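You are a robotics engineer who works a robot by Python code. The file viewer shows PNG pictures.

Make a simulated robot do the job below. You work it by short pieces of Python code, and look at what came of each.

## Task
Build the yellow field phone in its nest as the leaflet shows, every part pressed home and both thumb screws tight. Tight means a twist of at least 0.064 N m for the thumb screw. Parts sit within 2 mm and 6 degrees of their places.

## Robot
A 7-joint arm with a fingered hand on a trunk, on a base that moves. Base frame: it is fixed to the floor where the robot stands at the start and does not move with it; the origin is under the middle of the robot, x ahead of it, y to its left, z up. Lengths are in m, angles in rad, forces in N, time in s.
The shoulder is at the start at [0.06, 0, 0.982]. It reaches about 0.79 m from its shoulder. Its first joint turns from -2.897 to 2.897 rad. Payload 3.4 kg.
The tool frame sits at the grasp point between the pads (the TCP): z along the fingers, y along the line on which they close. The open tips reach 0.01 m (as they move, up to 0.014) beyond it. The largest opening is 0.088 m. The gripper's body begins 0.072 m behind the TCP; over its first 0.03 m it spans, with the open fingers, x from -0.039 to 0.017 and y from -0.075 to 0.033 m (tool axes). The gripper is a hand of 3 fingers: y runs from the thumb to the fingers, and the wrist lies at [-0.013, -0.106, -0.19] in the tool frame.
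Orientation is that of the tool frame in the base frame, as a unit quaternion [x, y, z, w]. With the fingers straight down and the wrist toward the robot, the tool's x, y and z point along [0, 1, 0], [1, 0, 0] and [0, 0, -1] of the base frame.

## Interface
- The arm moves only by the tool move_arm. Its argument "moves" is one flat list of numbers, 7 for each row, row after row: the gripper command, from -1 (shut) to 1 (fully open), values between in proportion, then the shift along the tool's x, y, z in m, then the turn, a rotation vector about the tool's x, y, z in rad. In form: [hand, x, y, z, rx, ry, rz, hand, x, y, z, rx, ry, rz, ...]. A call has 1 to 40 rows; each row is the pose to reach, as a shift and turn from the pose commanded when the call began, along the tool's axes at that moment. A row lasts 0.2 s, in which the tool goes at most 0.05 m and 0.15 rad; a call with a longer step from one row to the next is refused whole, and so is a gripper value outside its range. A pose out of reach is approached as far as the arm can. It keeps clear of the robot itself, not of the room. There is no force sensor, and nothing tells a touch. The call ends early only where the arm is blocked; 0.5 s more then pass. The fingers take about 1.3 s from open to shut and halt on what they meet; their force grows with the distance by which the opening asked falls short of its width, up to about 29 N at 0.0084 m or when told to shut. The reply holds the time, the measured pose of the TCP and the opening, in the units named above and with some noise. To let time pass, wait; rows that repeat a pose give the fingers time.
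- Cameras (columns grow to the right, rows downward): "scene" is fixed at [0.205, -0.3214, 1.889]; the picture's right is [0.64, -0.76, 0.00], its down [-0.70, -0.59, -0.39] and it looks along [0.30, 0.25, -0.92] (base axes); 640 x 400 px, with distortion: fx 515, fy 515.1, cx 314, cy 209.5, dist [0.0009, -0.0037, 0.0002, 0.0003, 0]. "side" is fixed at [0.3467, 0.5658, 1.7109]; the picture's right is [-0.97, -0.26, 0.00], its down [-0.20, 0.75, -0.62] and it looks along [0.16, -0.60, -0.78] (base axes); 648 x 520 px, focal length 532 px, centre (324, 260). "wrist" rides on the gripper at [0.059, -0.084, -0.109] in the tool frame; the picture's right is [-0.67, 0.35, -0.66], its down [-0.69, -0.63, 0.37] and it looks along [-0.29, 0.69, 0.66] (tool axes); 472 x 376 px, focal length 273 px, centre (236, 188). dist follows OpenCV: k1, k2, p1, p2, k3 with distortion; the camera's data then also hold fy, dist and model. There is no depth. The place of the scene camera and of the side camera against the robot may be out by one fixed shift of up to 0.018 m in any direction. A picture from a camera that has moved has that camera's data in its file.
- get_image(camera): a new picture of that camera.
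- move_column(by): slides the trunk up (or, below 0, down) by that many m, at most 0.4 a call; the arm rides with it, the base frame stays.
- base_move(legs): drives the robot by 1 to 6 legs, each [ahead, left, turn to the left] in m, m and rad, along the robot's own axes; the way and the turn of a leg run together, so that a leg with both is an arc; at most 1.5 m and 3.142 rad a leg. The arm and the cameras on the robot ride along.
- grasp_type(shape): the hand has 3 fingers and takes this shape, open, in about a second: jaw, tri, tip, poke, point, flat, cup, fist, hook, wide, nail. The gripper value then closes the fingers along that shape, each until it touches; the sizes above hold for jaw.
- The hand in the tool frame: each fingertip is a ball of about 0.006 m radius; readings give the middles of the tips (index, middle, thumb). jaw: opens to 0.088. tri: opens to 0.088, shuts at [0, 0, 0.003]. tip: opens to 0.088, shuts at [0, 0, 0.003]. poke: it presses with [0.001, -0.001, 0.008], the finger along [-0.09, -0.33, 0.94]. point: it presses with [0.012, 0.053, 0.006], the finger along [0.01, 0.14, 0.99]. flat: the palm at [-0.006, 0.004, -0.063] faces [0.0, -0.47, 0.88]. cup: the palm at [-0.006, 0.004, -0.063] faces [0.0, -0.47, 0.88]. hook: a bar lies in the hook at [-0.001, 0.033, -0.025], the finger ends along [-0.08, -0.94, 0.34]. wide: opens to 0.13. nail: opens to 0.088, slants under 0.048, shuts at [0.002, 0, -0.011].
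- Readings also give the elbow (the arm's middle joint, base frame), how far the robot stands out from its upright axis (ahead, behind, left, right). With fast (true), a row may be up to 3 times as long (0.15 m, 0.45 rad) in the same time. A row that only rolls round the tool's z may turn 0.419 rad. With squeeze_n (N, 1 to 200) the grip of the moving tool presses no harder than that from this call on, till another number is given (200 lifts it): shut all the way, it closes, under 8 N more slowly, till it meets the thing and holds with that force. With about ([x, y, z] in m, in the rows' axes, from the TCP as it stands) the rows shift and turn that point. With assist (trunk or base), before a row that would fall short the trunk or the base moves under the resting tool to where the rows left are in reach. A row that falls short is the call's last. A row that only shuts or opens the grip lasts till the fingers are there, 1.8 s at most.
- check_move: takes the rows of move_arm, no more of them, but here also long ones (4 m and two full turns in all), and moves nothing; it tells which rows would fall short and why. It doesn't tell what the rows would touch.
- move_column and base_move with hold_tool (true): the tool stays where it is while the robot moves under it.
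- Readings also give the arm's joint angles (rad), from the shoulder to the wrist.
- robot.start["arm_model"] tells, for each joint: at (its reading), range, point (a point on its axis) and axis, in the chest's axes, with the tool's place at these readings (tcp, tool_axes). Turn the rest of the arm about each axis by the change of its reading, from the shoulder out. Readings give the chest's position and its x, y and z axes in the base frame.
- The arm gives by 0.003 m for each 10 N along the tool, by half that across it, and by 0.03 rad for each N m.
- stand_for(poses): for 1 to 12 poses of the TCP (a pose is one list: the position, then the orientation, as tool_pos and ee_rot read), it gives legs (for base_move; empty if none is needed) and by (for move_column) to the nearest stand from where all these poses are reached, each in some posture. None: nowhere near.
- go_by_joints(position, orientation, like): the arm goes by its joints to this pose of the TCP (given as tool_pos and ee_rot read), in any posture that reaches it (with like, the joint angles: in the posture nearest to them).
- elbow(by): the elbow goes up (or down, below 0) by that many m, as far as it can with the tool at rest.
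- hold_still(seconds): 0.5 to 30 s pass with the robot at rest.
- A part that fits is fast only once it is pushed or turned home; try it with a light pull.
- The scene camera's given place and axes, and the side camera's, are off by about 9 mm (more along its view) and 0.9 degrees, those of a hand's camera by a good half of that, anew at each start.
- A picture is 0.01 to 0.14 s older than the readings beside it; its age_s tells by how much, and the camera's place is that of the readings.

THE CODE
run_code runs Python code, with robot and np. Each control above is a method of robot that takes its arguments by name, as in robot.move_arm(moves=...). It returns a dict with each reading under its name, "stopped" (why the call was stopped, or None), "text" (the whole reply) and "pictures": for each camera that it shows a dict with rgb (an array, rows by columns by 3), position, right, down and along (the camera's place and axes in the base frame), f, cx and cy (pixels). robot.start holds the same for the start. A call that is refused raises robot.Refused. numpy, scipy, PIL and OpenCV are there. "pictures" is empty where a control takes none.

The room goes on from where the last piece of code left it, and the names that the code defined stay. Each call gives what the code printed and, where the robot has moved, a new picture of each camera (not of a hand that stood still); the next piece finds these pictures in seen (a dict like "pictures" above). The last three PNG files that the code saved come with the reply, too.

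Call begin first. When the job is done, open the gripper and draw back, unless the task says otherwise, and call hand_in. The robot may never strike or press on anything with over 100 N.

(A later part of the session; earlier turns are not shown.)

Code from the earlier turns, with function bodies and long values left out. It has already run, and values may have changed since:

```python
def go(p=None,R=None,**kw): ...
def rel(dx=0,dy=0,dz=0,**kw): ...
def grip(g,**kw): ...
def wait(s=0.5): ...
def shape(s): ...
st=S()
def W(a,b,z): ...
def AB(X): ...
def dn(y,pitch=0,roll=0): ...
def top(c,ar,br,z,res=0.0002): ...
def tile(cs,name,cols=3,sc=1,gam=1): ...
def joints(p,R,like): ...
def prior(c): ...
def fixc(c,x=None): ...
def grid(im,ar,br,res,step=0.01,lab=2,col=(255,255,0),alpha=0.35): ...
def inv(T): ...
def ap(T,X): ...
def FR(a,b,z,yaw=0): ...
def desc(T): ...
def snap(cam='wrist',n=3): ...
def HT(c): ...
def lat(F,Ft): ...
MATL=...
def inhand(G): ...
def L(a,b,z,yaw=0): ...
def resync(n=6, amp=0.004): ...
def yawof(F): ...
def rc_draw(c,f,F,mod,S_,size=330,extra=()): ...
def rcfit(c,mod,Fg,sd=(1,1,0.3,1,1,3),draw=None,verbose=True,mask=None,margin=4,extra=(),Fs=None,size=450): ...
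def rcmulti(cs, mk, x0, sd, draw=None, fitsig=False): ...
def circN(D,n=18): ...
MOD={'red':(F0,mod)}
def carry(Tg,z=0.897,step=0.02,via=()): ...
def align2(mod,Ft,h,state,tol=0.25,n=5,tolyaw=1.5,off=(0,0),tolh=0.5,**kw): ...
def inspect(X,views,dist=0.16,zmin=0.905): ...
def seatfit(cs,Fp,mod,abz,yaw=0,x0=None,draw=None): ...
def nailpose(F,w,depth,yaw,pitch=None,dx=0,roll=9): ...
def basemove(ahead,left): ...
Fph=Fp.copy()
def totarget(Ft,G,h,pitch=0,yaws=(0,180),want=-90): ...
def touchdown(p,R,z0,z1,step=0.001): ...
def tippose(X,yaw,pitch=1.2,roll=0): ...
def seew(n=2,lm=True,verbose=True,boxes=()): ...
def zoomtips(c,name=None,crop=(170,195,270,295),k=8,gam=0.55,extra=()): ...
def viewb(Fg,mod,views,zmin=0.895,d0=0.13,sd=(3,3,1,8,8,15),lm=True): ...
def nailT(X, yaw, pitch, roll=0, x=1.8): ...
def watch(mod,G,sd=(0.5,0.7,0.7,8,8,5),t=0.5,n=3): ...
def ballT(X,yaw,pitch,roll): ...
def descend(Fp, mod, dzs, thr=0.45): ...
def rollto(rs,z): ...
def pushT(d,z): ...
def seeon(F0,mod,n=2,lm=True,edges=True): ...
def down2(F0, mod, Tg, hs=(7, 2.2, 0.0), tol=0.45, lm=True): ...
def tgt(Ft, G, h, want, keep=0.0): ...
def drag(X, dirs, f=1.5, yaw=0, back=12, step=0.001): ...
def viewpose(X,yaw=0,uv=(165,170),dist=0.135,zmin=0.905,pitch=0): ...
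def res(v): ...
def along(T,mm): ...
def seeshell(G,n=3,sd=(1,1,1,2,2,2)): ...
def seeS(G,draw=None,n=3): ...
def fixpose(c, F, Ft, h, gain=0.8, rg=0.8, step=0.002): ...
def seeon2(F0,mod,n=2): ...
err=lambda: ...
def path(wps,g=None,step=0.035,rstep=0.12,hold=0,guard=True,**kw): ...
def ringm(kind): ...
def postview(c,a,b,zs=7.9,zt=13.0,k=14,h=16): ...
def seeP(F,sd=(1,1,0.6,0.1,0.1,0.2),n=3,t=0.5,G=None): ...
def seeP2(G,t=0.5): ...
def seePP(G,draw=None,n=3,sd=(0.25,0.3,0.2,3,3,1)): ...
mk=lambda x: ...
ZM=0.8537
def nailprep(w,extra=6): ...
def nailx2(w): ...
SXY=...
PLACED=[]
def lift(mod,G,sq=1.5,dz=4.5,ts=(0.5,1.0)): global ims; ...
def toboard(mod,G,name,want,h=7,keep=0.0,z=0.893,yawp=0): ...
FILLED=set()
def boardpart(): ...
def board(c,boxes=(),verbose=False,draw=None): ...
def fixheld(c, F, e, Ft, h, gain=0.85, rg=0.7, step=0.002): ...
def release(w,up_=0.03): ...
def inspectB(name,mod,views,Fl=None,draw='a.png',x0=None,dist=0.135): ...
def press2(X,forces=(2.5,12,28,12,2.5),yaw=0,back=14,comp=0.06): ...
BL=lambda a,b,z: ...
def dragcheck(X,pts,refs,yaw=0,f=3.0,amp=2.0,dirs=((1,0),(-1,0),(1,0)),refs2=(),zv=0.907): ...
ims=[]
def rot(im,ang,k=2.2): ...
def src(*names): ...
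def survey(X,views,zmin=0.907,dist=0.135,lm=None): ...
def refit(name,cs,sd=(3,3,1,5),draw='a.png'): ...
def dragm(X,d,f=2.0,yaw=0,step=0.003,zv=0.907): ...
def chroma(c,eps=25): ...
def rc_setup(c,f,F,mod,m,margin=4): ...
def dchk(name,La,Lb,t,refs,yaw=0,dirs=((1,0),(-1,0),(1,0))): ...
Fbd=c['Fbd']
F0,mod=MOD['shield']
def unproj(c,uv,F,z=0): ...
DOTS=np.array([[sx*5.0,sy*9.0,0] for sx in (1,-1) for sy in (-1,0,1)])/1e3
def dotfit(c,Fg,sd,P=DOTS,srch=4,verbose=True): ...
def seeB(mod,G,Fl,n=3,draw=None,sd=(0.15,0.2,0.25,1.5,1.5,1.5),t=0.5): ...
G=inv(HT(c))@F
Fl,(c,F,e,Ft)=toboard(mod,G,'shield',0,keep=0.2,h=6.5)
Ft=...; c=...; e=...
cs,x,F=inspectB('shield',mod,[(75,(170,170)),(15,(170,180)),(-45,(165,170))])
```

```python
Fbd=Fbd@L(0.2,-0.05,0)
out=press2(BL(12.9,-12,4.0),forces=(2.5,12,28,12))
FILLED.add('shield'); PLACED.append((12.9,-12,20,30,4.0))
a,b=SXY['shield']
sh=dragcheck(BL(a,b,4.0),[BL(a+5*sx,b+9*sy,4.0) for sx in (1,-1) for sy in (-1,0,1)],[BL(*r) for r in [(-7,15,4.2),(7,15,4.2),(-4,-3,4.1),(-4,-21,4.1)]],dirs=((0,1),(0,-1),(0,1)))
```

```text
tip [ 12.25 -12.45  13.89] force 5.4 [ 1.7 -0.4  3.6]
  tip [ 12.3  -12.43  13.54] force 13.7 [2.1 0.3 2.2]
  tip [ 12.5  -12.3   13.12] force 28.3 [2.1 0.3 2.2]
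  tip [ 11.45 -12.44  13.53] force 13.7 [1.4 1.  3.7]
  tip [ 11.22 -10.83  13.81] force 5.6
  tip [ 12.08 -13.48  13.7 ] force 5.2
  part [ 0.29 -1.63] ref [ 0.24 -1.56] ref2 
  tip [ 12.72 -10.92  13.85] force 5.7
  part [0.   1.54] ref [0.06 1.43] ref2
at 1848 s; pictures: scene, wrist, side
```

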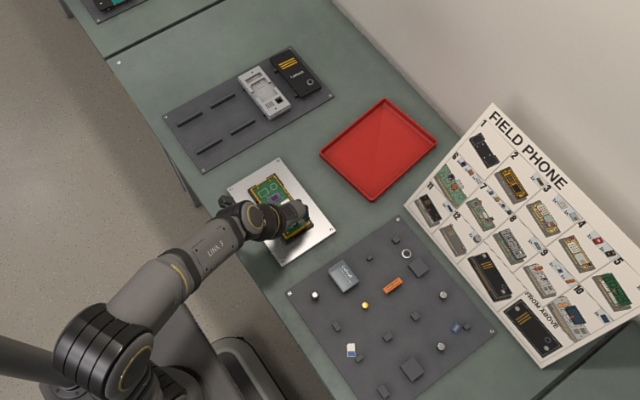

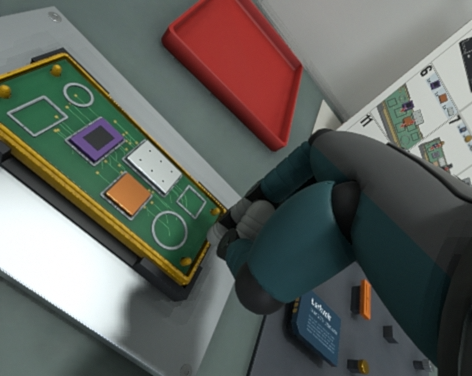

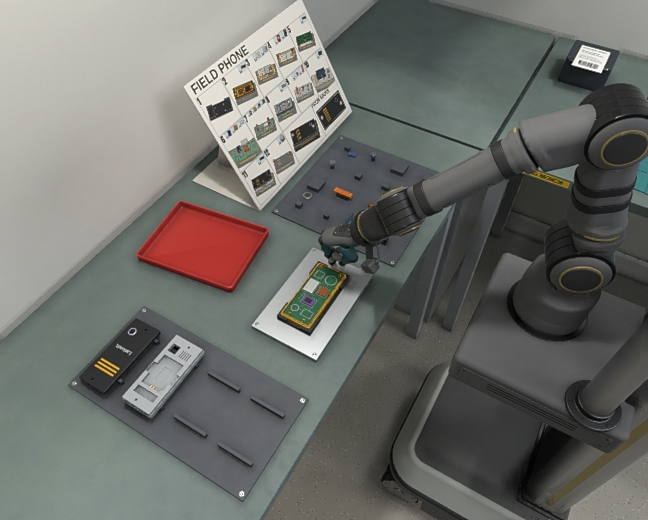

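```python
c=sh[-1]; Fbd=Fbd@L(0.1,0.7,0); board(c); print(lat(c['Fbd'],Fbd),c['nlm'],lat(c['Fph'],Fph)); Fbd=c['Fbd']; print(desc(Fbd))
go(np.r_[st.p[:2],0.92]); shape('nail'); nailprep(12)
F0,mod=MOD['blue']
cs=survey(F0[:3,3],[(-10,(165,170)),(-115,(165,170)),(-70,(165,170))])
F0=refit('blue',cs,sd=(3,3,0.5,5),draw=None); MOD['blue']=(F0,mod)
ar,br=(0.555,0.665),(-0.31,-0.24)
tile([grid(top(c,ar,br,z,0.0002),ar,br,0.0002) for z in (0.854,0.8664) for c in cs],'b.png',cols=3); print(np.round(st.last['joint angles'],2))
```

```text
[ 0.9234 -0.0135  0.0075 -0.001  -0.0024 -0.0622] (443, 0.19) [-0.4689 -0.2229  0.0139 -0.0005 -0.005  -0.0244]
abz [482.13 139.87 878.23] yaw -0.36 tilt(about b,a) -0.01 -0.00
  hand abz [ 572.68 -311.18  906.22] vs cmd [-1.41 -0.36 -0.84] vs read [-0.2 -0.6 -0.1] rot [0.24 0.07 0.03] blue ms1
  hand abz [ 596.94 -215.39  906.04] vs cmd [-0.32  1.59 -1.02] vs read [0.4 0.1 0.4] rot [0.   0.02 0.33] blue sim
  hand abz [ 563.83 -250.18  906.83] vs cmd [-1.12  0.41 -0.23] vs read [1.5 0.8 0.2] rot [0.05 0.25 0.12] blue ms1
[ 0.23 -0.06 -0.07  0.51] rms 2.2 3
abz [ 621.91 -272.79  858.5 ] yaw 13.15 tilt(about b,a) 0.00 0.00
[-0.53  0.7  -0.97  1.64  0.04  0.68  0.99]
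at 1863 s; pictures: scene, wrist, side, b.png
```

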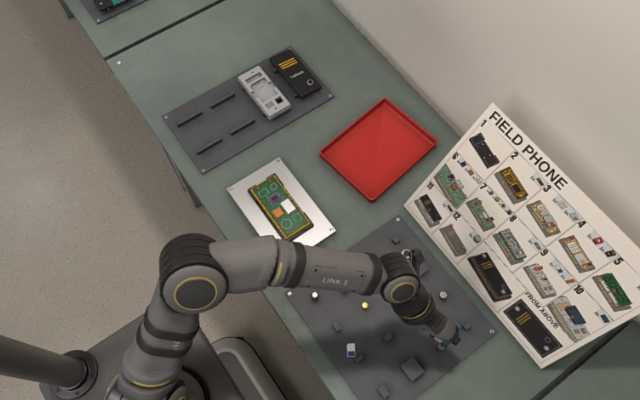

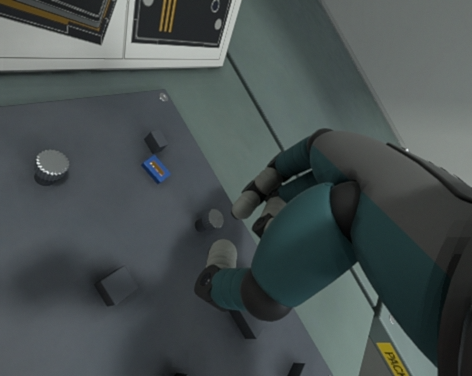

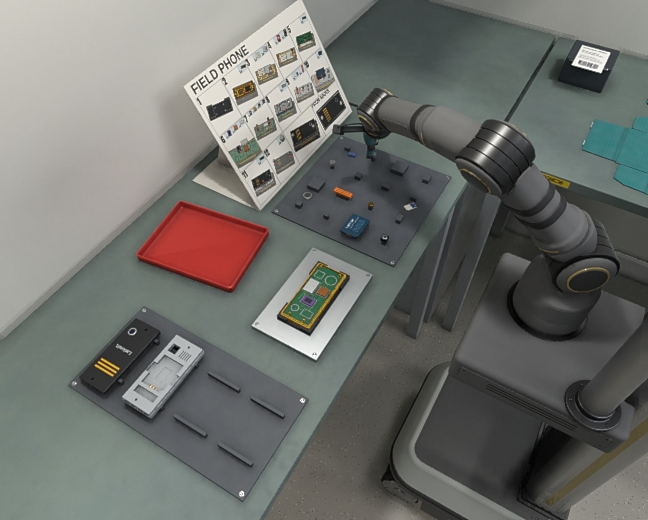

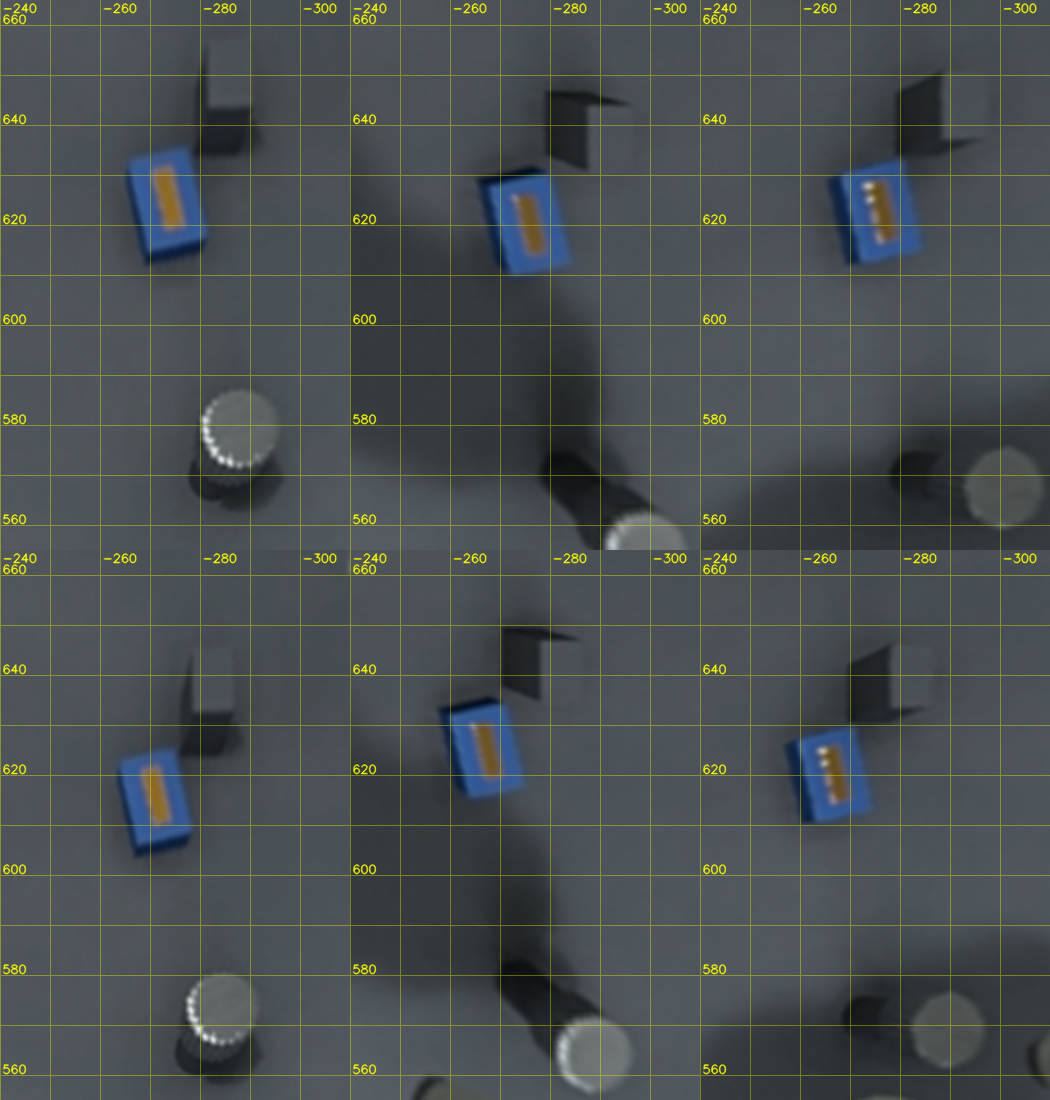

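```python
mod['t']=4.6; mod['chroma']=True
w=12; yaw=yawof(F0)-90
Tg=nailT(np.r_[F0[:2,3],ZM],yaw,2.5,x=nailx2(w)+1.2)
go(np.r_[Tg[:2,3],0.90],Tg[:3,:3])
c,G,F=down2(F0,mod,Tg,hs=(18,8,2.2,0),lm=False)
zoomtips(c,'a.png',crop=(170,165,290,305),k=6,extra=[(F,mod)])
```

```text
cmdz 868.2 z-cmd -0.4 read-cmd -0.6 in hand xyz [3.28 0.24 9.32] tilt about y -0.0 about x 2.2 [[2.3, 14.9, -10.4], [1.5, -15.8, -12.5]] [994.    2.4]
  cmdz 858.2 z-cmd -0.2 read-cmd -0.2 in hand xyz [ 3.72 -0.3  -0.53] tilt about y -0.0 about x 2.2 [[2.3, 14.9, -10.4], [1.5, -15.8, -12.5]] [998.    2.4]
  cmdz 852.4 z-cmd -0.9 read-cmd -1.6 in hand xyz [ 4.41 -0.2  -7.01] tilt about y -0.1 about x 2.2 [[2.3, 14.9, -10.4], [1.5, -15.8, -12.5]] [1089.     2.7]
  cmdz 850.2 z-cmd 0.2 read-cmd 0.5 in hand xyz [ 3.53 -0.26 -8.17] tilt about y -0.1 about x 2.2 [[2.3, 14.9, -10.4], [0.8, -14.0, -12.4]] [1077.     2.6]
  err tool xy [ 0.29 -0.08]
at 1870 s; pictures: scene, wrist, side, a.png
```

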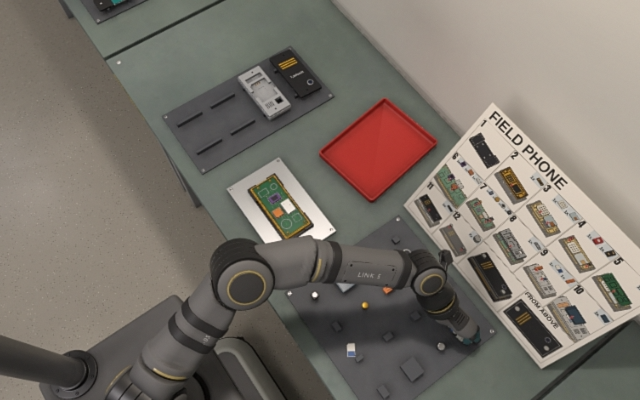

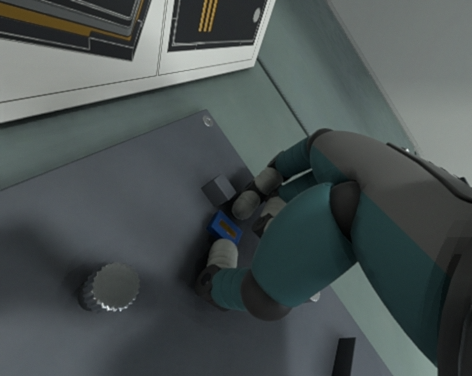

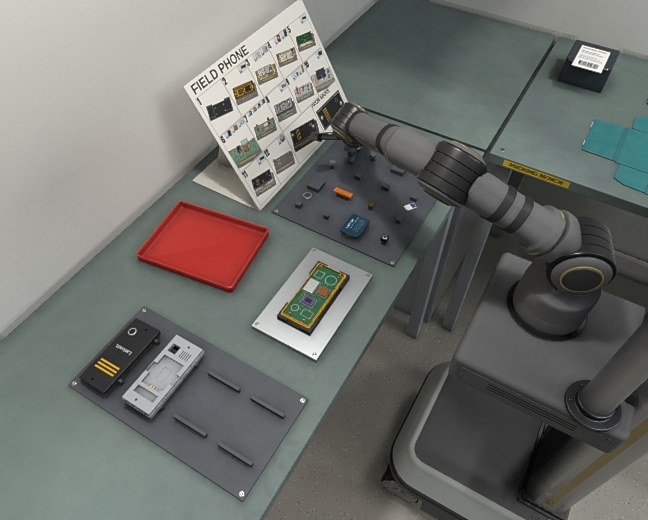

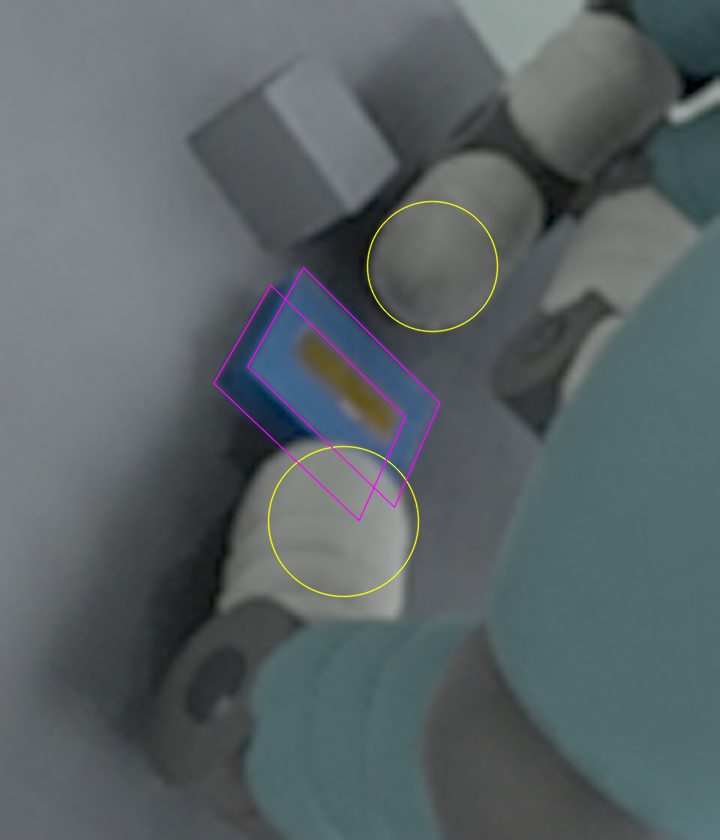

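```python
MATL.remove('blue')
c,G=lift(mod,G,dz=2.5,ts=(0.5,))
if st.last['finger_gap']>0.004:
    d=-st.R[:,1]*[1,1,0]; d=d/np.linalg.norm(d)*0.026
    go(st.p+d,step=0.004); c,G=watch(mod,G,sd=(0.3,0.4,0.3,6,6,4)); rel(dz=-0.0018,step=0.002); c,G=watch(mod,G,sd=(0.3,0.4,0.3,6,6,4)); Fg=HT(c)@G; print(desc(Fg))
    release(12,up_=0.045)
tile(ims,'c.png',cols=4)
```

```text
t 1871.7 in hand xyz [ 3.53 -0.93 -8.28] tilt about y 0.7 about x 6.0 gap 0.0093 [[3.3, 9.0, -11.2], [2.1, -13.1, -12.6]] [830.    2.5]
  t 1872.8 in hand xyz [ 3.76 -1.42 -8.21] tilt about y 0.2 about x 5.0 gap 0.0089 [[3.1, 8.9, -9.6], [2.1, -13.1, -12.6]] [785.    2.5]
  t 1875.1 in hand xyz [ 3.83 -1.54 -8.34] tilt about y -0.0 about x 4.9 gap 0.0089 [[3.1, 8.9, -9.6], [2.1, -13.1, -12.6]] [785.    2.4]
  t 1876.3 in hand xyz [ 3.78 -1.35 -8.58] tilt about y 0.6 about x 7.2 gap 0.0089 [[3.1, 8.9, -9.6], [2.1, -13.1, -12.6]] [773.    2.5]
abz [ 614.81 -247.32  859.57] yaw 14.42 tilt(about b,a) -0.80 4.95
at 1880 s; pictures: scene, wrist, side, c.png
```

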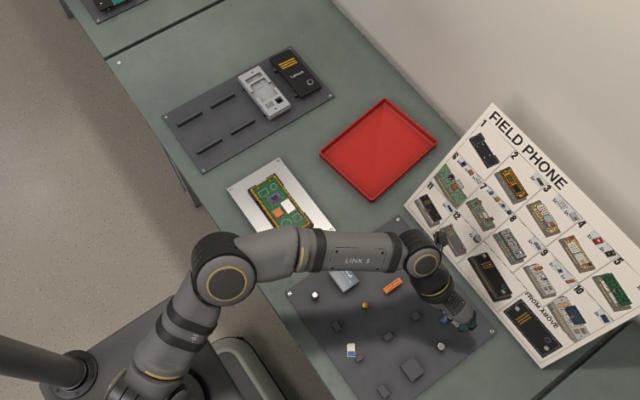

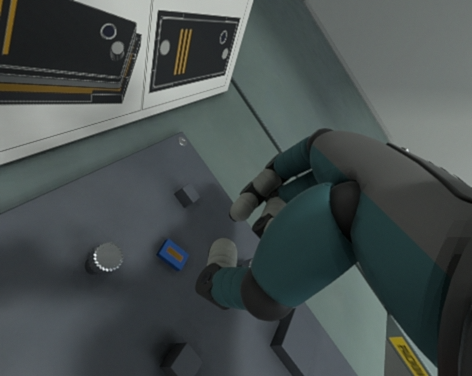

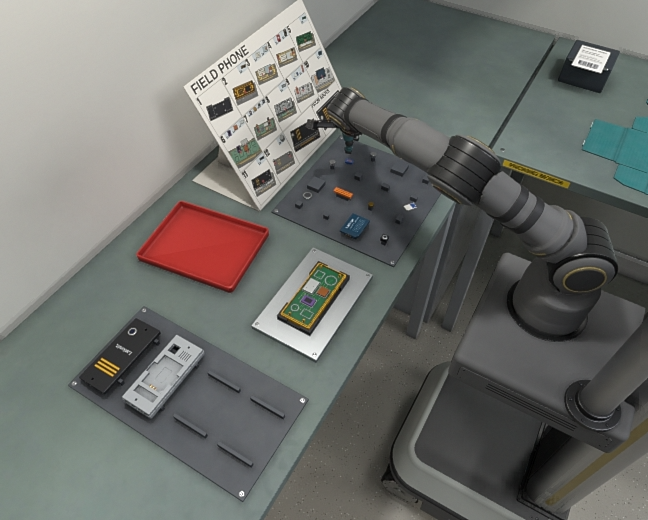

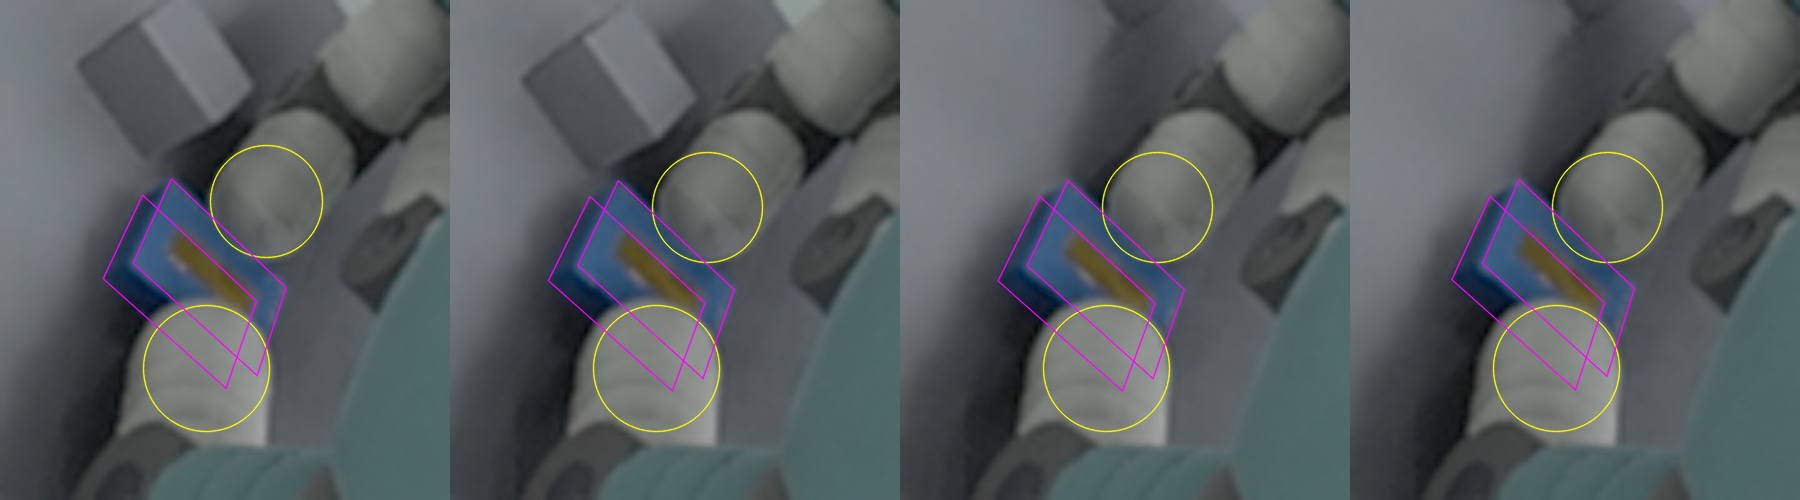

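```python
MOD['blue']=(FR(614.8,-247.3,858.5,14),mod); nailprep(18)
cs=survey(MOD['blue'][0][:3,3],[(-70,(165,170)),(14,(165,170))])
F0=refit('blue',cs,sd=(3,3,0.2,6),draw=None); MOD['blue']=(F0,mod)
w=18; yaw=yawof(F0)
Tg=nailT(np.r_[F0[:2,3],ZM],yaw,2.5,x=nailx2(w))
go(np.r_[Tg[:2,3],0.90],Tg[:3,:3])
c,G,F=down2(F0,mod,Tg,hs=(14,8,2.2,0),lm=False)
zoomtips(c,'a.png',crop=(170,165,290,305),k=6,extra=[(F,mod)])
```

```text
hand abz [ 557.36 -223.65  909.03] vs cmd [-0.25 -0.38 -0.3 ] vs read [-0.2 -0.2 -0.7] rot [ 0.23 -0.04  0.22] ms1 ms3
fitobj: nothing seen
[1.09 0.1  0.36 1.91] rms 2.2 2
abz [ 615.84 -246.94  858.86] yaw 15.91 tilt(about b,a) 0.00 0.00
  cmdz 864.2 z-cmd -0.6 read-cmd -1.0 in hand xyz [1.71 1.46 4.85] tilt about y -0.2 about x 2.3 [[0.7, 17.6, -9.6], [2.4, -18.9, -12.0]] [1015.     2.4]
  cmdz 858.2 z-cmd -0.2 read-cmd -0.2 in hand xyz [ 1.83 -0.63 -0.85] tilt about y -0.2 about x 2.4 [[0.7, 17.6, -9.6], [2.4, -18.9, -12.0]] [984.    2.4]
  cmdz 852.4 z-cmd -0.4 read-cmd -0.6 in hand xyz [ 2.68 -0.09 -6.84] tilt about y -0.2 about x 2.4 [[0.7, 17.6, -9.6], [2.4, -18.9, -12.0]] [1080.     2.7]
  cmdz 850.2 z-cmd -0.3 read-cmd -0.4 in hand xyz [ 3.25 -0.89 -8.99] tilt about y -0.1 about x 2.4 [[0.7, 17.6, -9.6], [0.8, -18.8, -11.8]] [1160.     3.2]
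  err tool xy [-0.93  0.62]
at 1893 s; pictures: scene, wrist, side, a.png
```

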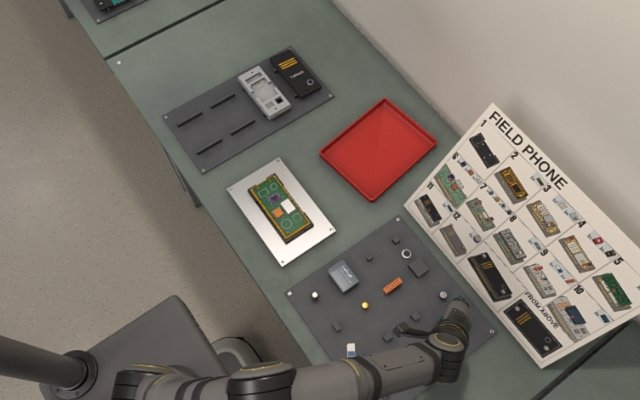

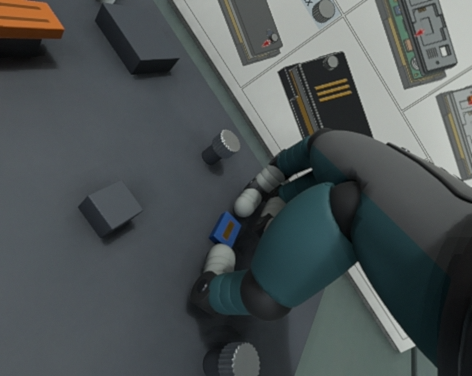

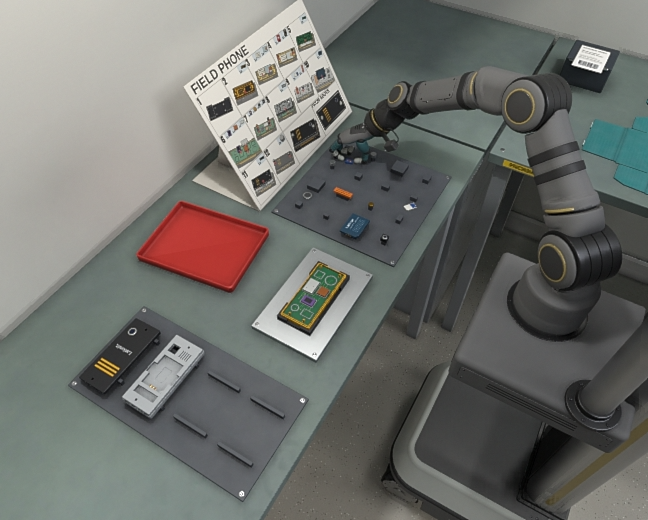

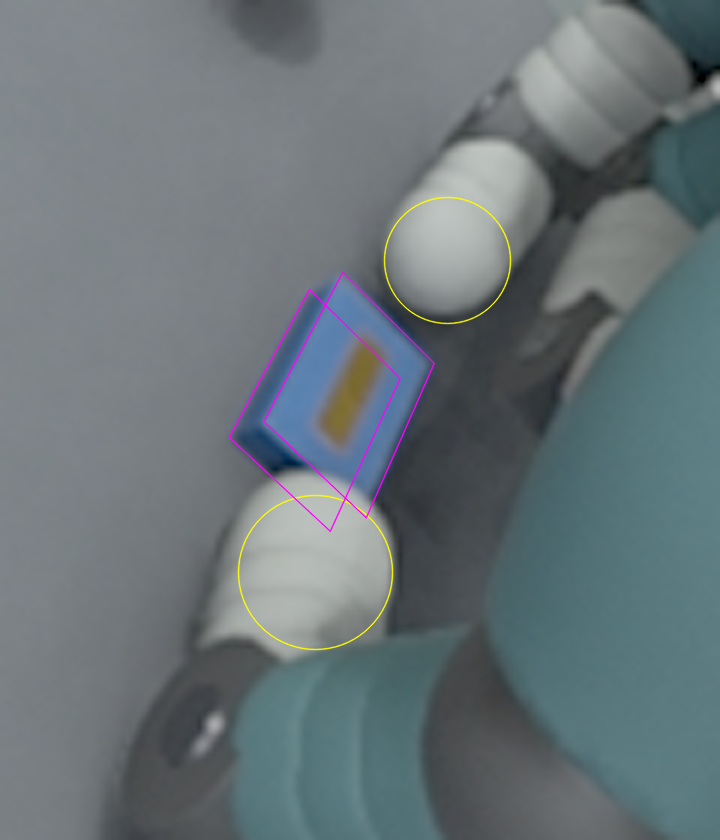

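```python
def deeper(c,G,z):
    # slide the in-hand estimate along the line of sight to in-hand height z (mm)
    C=ap(inv(HT(c)),fixc(c)['position']); d=G[:3,3]-C; G2=G.copy(); G2[:3,3]=G[:3,3]+d*(z/1e3-G[2,3])/d[2]; return G2
G=deeper(c,G,-8.2); print(inhand(G))
c,G=lift(mod,G,ts=(0.5,))
if st.last['finger_gap']>0.011:
    Fl,(c,F,e,Ft)=toboard(mod,G,'blue',0,keep=0.2,h=7)
```

```text
in hand xyz [ 2.84 -0.25 -8.2 ] tilt about y -0.1 about x 2.4
  t 1894.7 in hand xyz [ 2.93 -0.25 -8.18] tilt about y 2.1 about x 3.2 gap 0.0162 [[1.7, 12.4, -10.5], [2.4, -16.0, -12.0]] [848.    2.7]
  t 1896.1 in hand xyz [ 3.72 -1.76 -6.72] tilt about y -2.3 about x 7.7 gap 0.0133 [[2.2, 11.7, -9.9], [2.6, -14.9, -12.3]] [809.    2.4]
[-0.28  6.13  1.83] [472.8564 181.2272 883.2235]
  t 1905.3 ab h [-2.26 -0.84  6.85] tilt [ 0.2 -2.8] yaw 0.5 | [ 4.   -2.28 -6.14] [702.    2.9] gap 0.0127 | h-cmd [-2.2 -0.6  0.5] h-read [-0.1 -0.1 -1. ] board [-0.21  0.56  0.1 ] (216, 0.23)
at 1905 s; pictures: scene, wrist, side, c.png, a.png
```

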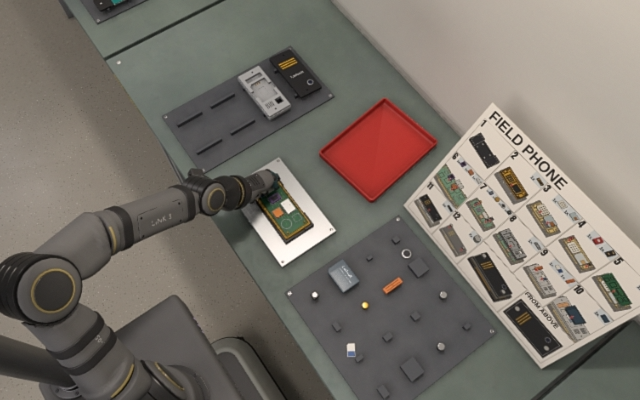

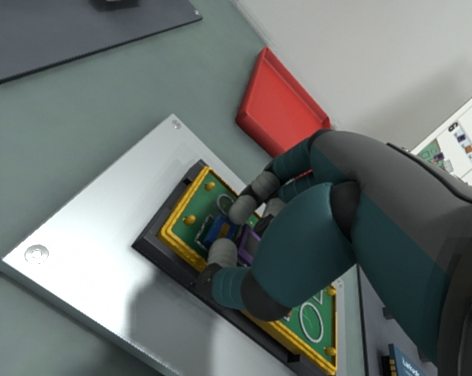

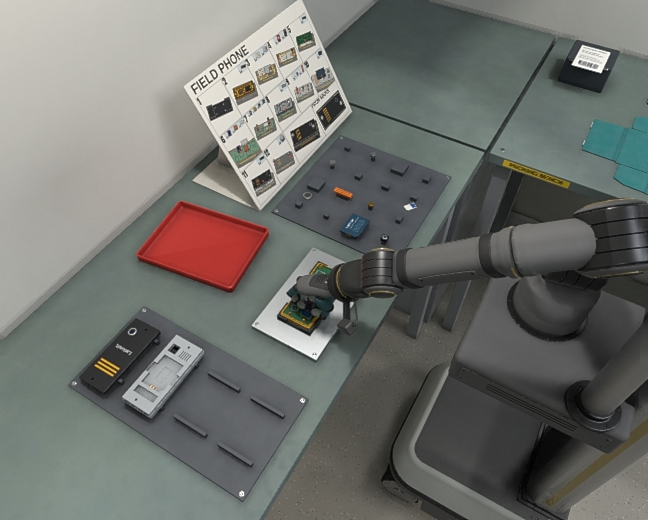

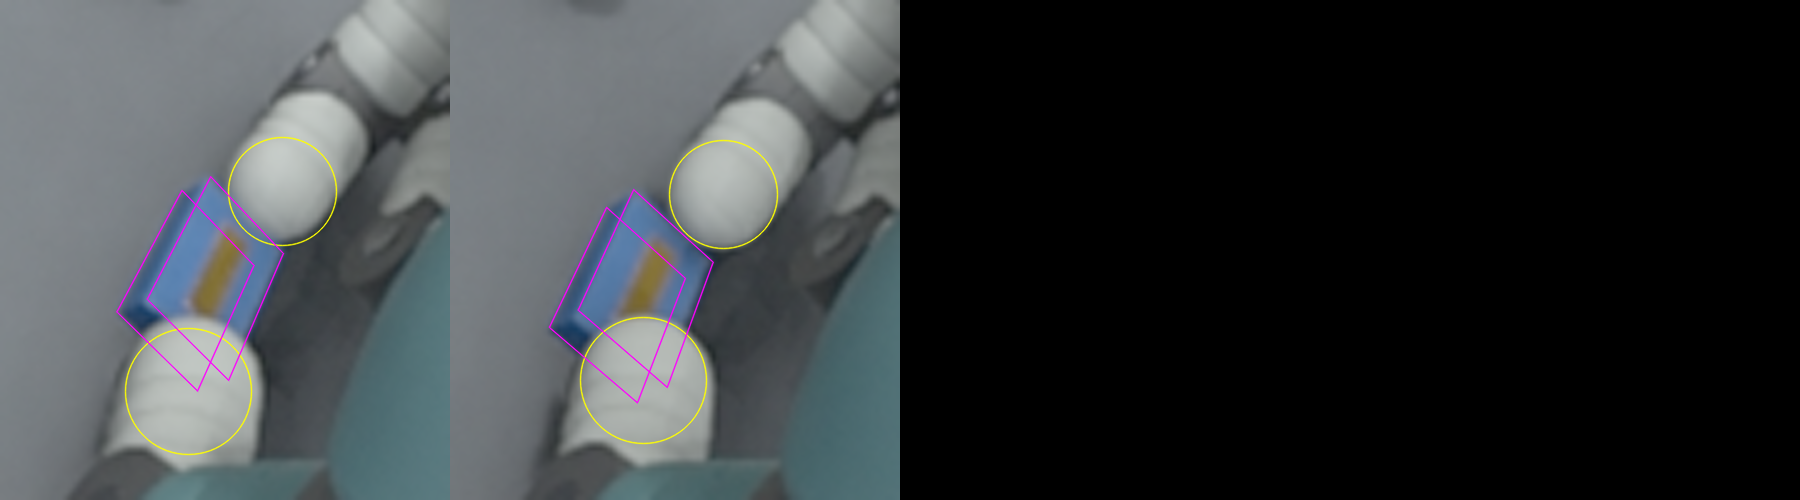

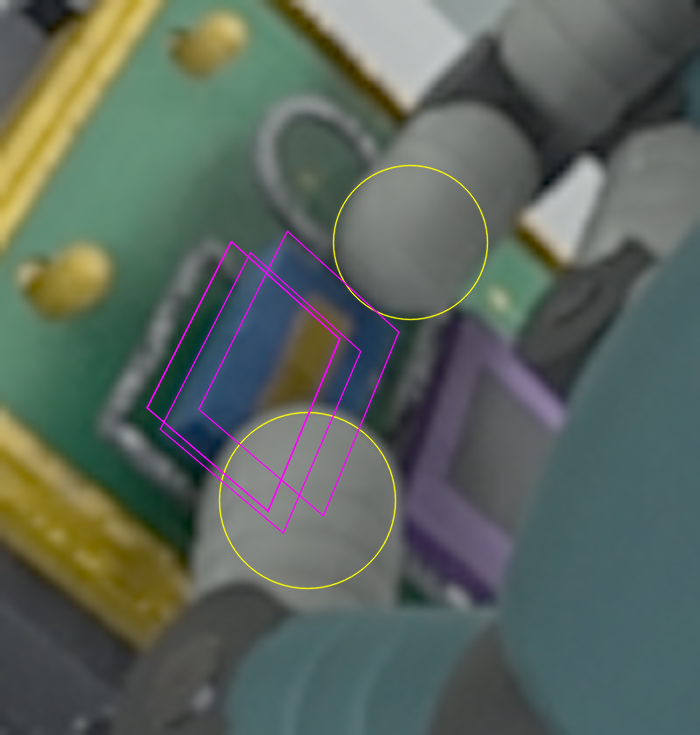

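```python
fixheld(c,F,e,Ft,3.0,gain=1.0,rg=0.5,step=0.003); c,F,e,Ft=seeB(mod,inv(HT(c))@F,Fl,draw='a.png',sd=(0.2,0.25,0.25,3,3,2))
if st.last['finger_gap']>0.0115 and np.abs(e[:2]).max()>0.4:
    fixheld(c,F,e,Ft,2.4,gain=0.8,rg=0.0); c,F,e,Ft=seeB(mod,inv(HT(c))@F,Fl,draw='a.png',sd=(0.2,0.2,0.25,3,2,2))
release(18)
shape('poke'); grip(-1,squeeze_n=200)
cs,x,F=inspectB('blue',mod,[(45,(170,170)),(-10,(170,180)),(-65,(165,170))],draw='b.png')
```

```text
t 1906.6 ab h [-0.36  0.08  2.95] tilt [ 2.7 -3. ] yaw 1.6 | [ 3.96 -2.44 -6.09] [702.    2.9] gap 0.0127 | h-cmd [-2.4 -0.8  0.5] h-read [-0.4 -0.6 -0. ] board [-0.12  0.27  0.11] (185, 0.25)
  board [[0.02, 0.14, -0.02], [0.04, 0.26, 0.01], [0.25, 0.37, -0.01]]
[ 0.22 -0.06  0.63  2.06  0.53  1.09] rms 3.3 3
at 1920 s; pictures: scene, wrist, side, a.png, b.png
```

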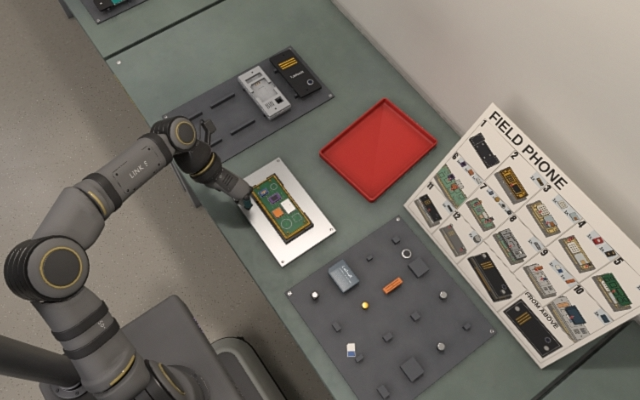

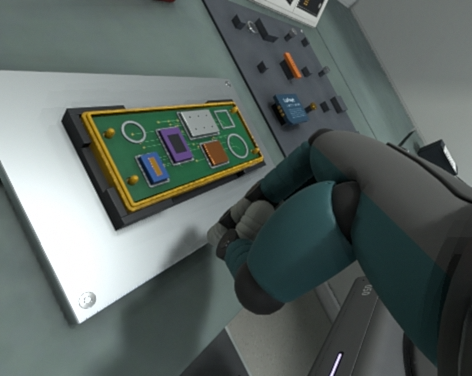

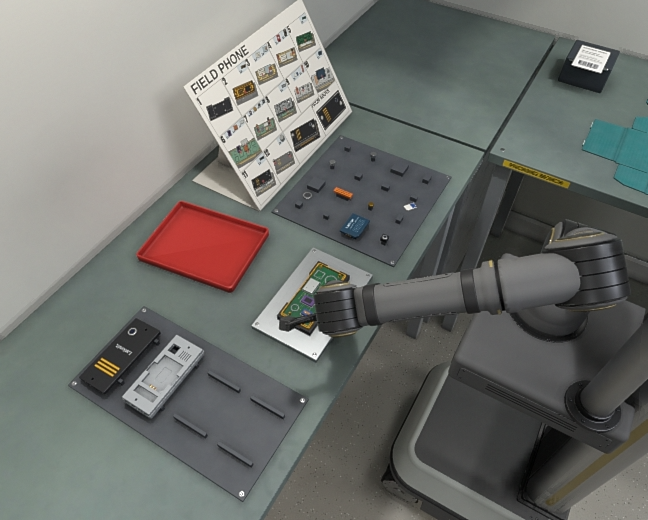

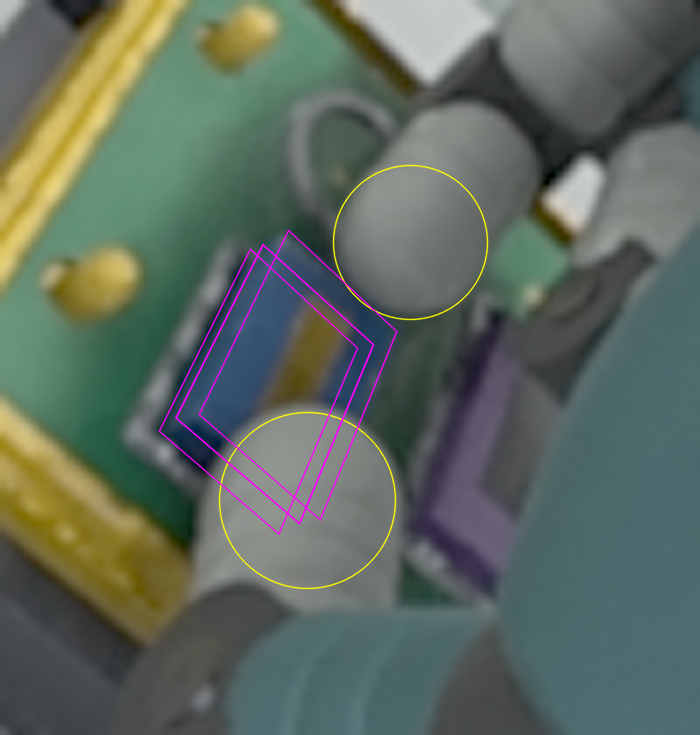

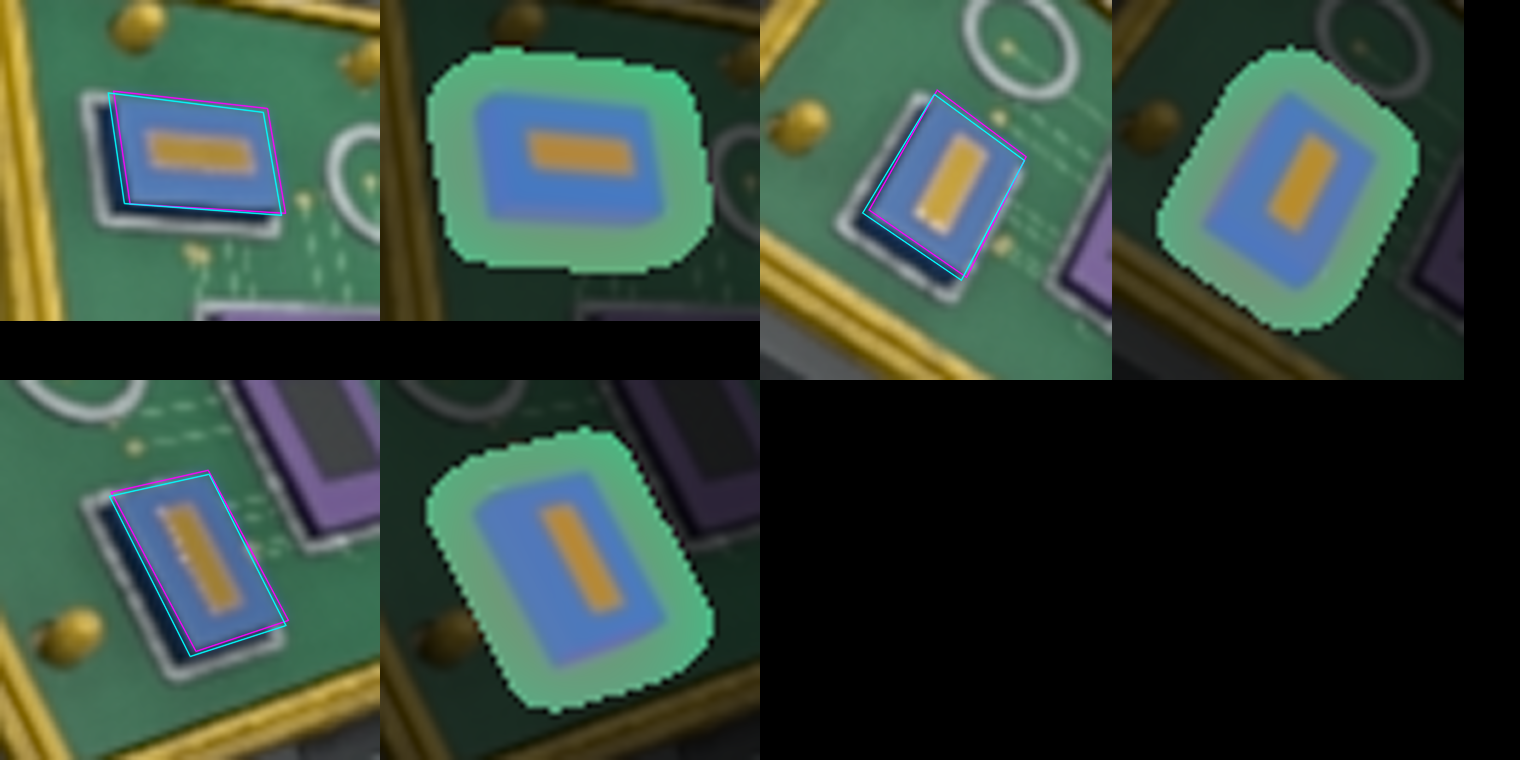

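```python
print(np.round(st.last['joint angles'],2))
Fbd=Fbd@L(0.1,0.25,0)
joints(W(0.46,0.14,0.94),dn(0),[0.1,0.25,-0.15,1.8,0.3,0.6,-0.2]); resync(); print(np.round(st.last['joint angles'],2))
out=press2(BL(-12,44.8,5.1),forces=(2.5,12,28,12))
FILLED.add('blue'); PLACED.append((-12,44.8,18,12,5.1))
a,b=SXY['blue']
sh=dragcheck(BL(a,b,5.1),[BL(a+5*sx,b,5.1) for sx in (1,-1)],[BL(*r) for r in [(-7,25,4.2),(7,25,4.2),(8,44.8,1.75),(14,38,1.75)]],dirs=((1,0),(-1,0),(1,0)))
```

```text
[-1.68  0.78 -1.08  1.61  0.05  1.28  1.81]
 t 1921.9 p [0.4805 0.0132 0.9403] ypr [-15.11  -0.09   0.07] err mm [-0.1 -1.3  0.3] rot mrad [ 2.  1. -1.] gap 0.0002 stop None
[-0.941, 0.068, -0.304, 2.086, -0.691, 0.562, 1.155] [ 0.1295 -0.039   1.2694]
resync [ 0.18 -0.16  0.1 ] [ 2.9  0.9 -0. ]
[-0.94  0.07 -0.3   2.09 -0.69  0.56  1.16]
  tip [-11.12  45.23  14.68] force 4.4 [2.  0.7 1.2]
  tip [-11.93  45.67  14.6 ] force 13.6 [ 1.8 -0.1  3.3]
  tip [-11.72  45.6   14.42] force 29.0 [ 2.  -0.2  1.8]
  tip [-11.8   45.72  14.97] force 14.8 [1.9 1.  3.2]
  tip [-10.95  45.16  14.26] force 3.5
  tip [-13.35  45.7   14.68] force 4.9
  part [ 0.52 -0.12] ref [ 0.46 -0.16] ref2 
  tip [-9.04 45.81 14.86] force 5.5
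  part [0.4  0.22] ref [0.3 0.2] ref2
at 1969 s; pictures: scene, wrist, side
```

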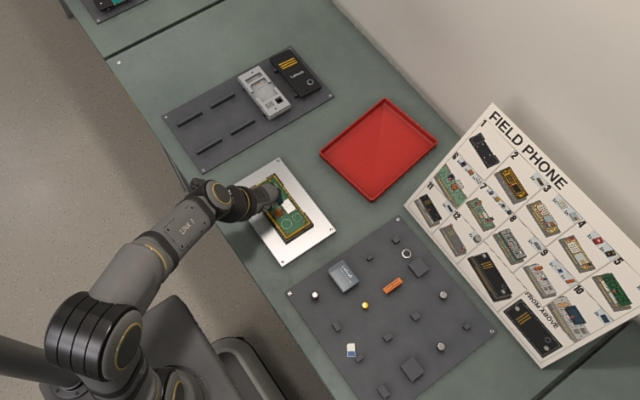

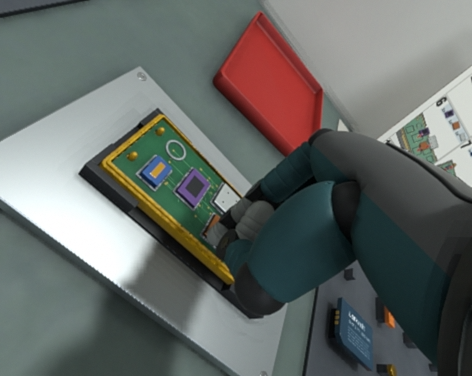

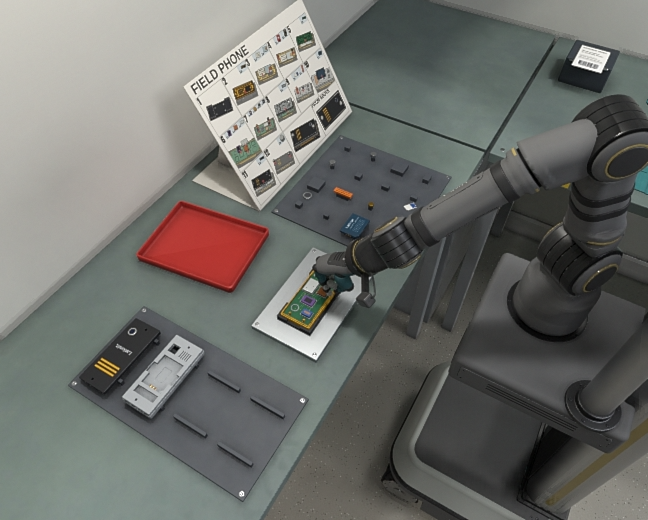

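```python
c=sh[-1]; board(c); print(lat(c['Fbd'],Fbd),c['nlm'],lat(c['Fph'],Fph)); Fbd=c['Fbd']; print(desc(Fbd))
go(np.r_[st.p[:2],0.925]); shape('nail'); nailprep(12)
F0,mod=MOD['gold']; mod['t']=4.0; mod['chroma']=True
cs=survey(F0[:3,3],[(30,(165,170)),(-90,(165,170)),(-30,(165,170))],zmin=0.915)
def mkg(x):
    return F0@L(x[0],x[1],x[2]),dict(mod,poly=circN(x[3]),t=x[4])
x,F,m_,_=rcmulti(cs,mkg,np.array([0,0,0,12,4.0]),[2,2,2,1,1])
tile([rc_draw(c,fixc(c),F,mkg(x)[1],rc_setup(c,fixc(c),F,mkg(x)[1],c['mask'],9),380) for c in cs],'b.png',cols=2); print(desc(F))
```

```text
[-0.0506 -0.1802  0.0001 -0.     -0.0002  0.0004] (60, 0.12) [-0.6302  0.1839  0.0109  0.0011 -0.0027 -0.132 ]
abz [482.18 139.94 878.23] yaw -0.36 tilt(about b,a) -0.01 -0.00
  hand abz [ 488.95 -193.48  917.56] vs cmd [-1.32 -0.62  0.89] vs read [-0.8  0.4  0.5] rot [-0.33 -0.22  0.07] speaker antenna battery sim gold
  hand abz [454.07 -95.26 917.3 ] vs cmd [-0.58  0.25  0.63] vs read [ 0.9 -0.3 -0. ] rot [-0.14  0.08 -0.  ] antenna battery camera gold
  hand abz [ 443.31 -154.94  916.79] vs cmd [-1.04 -0.48  0.12] vs read [ 0.3 -0.7  0. ] rot [-0.26 -0.    0.16] speaker antenna battery gold
[-0.01 -0.    0.21 11.39  3.62] rms 2.0 3
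abz [ 500.55 -133.9   870.73] yaw -0.00 tilt(about b,a) 0.00 0.00
at 1984 s; pictures: scene, wrist, side, b.png
```

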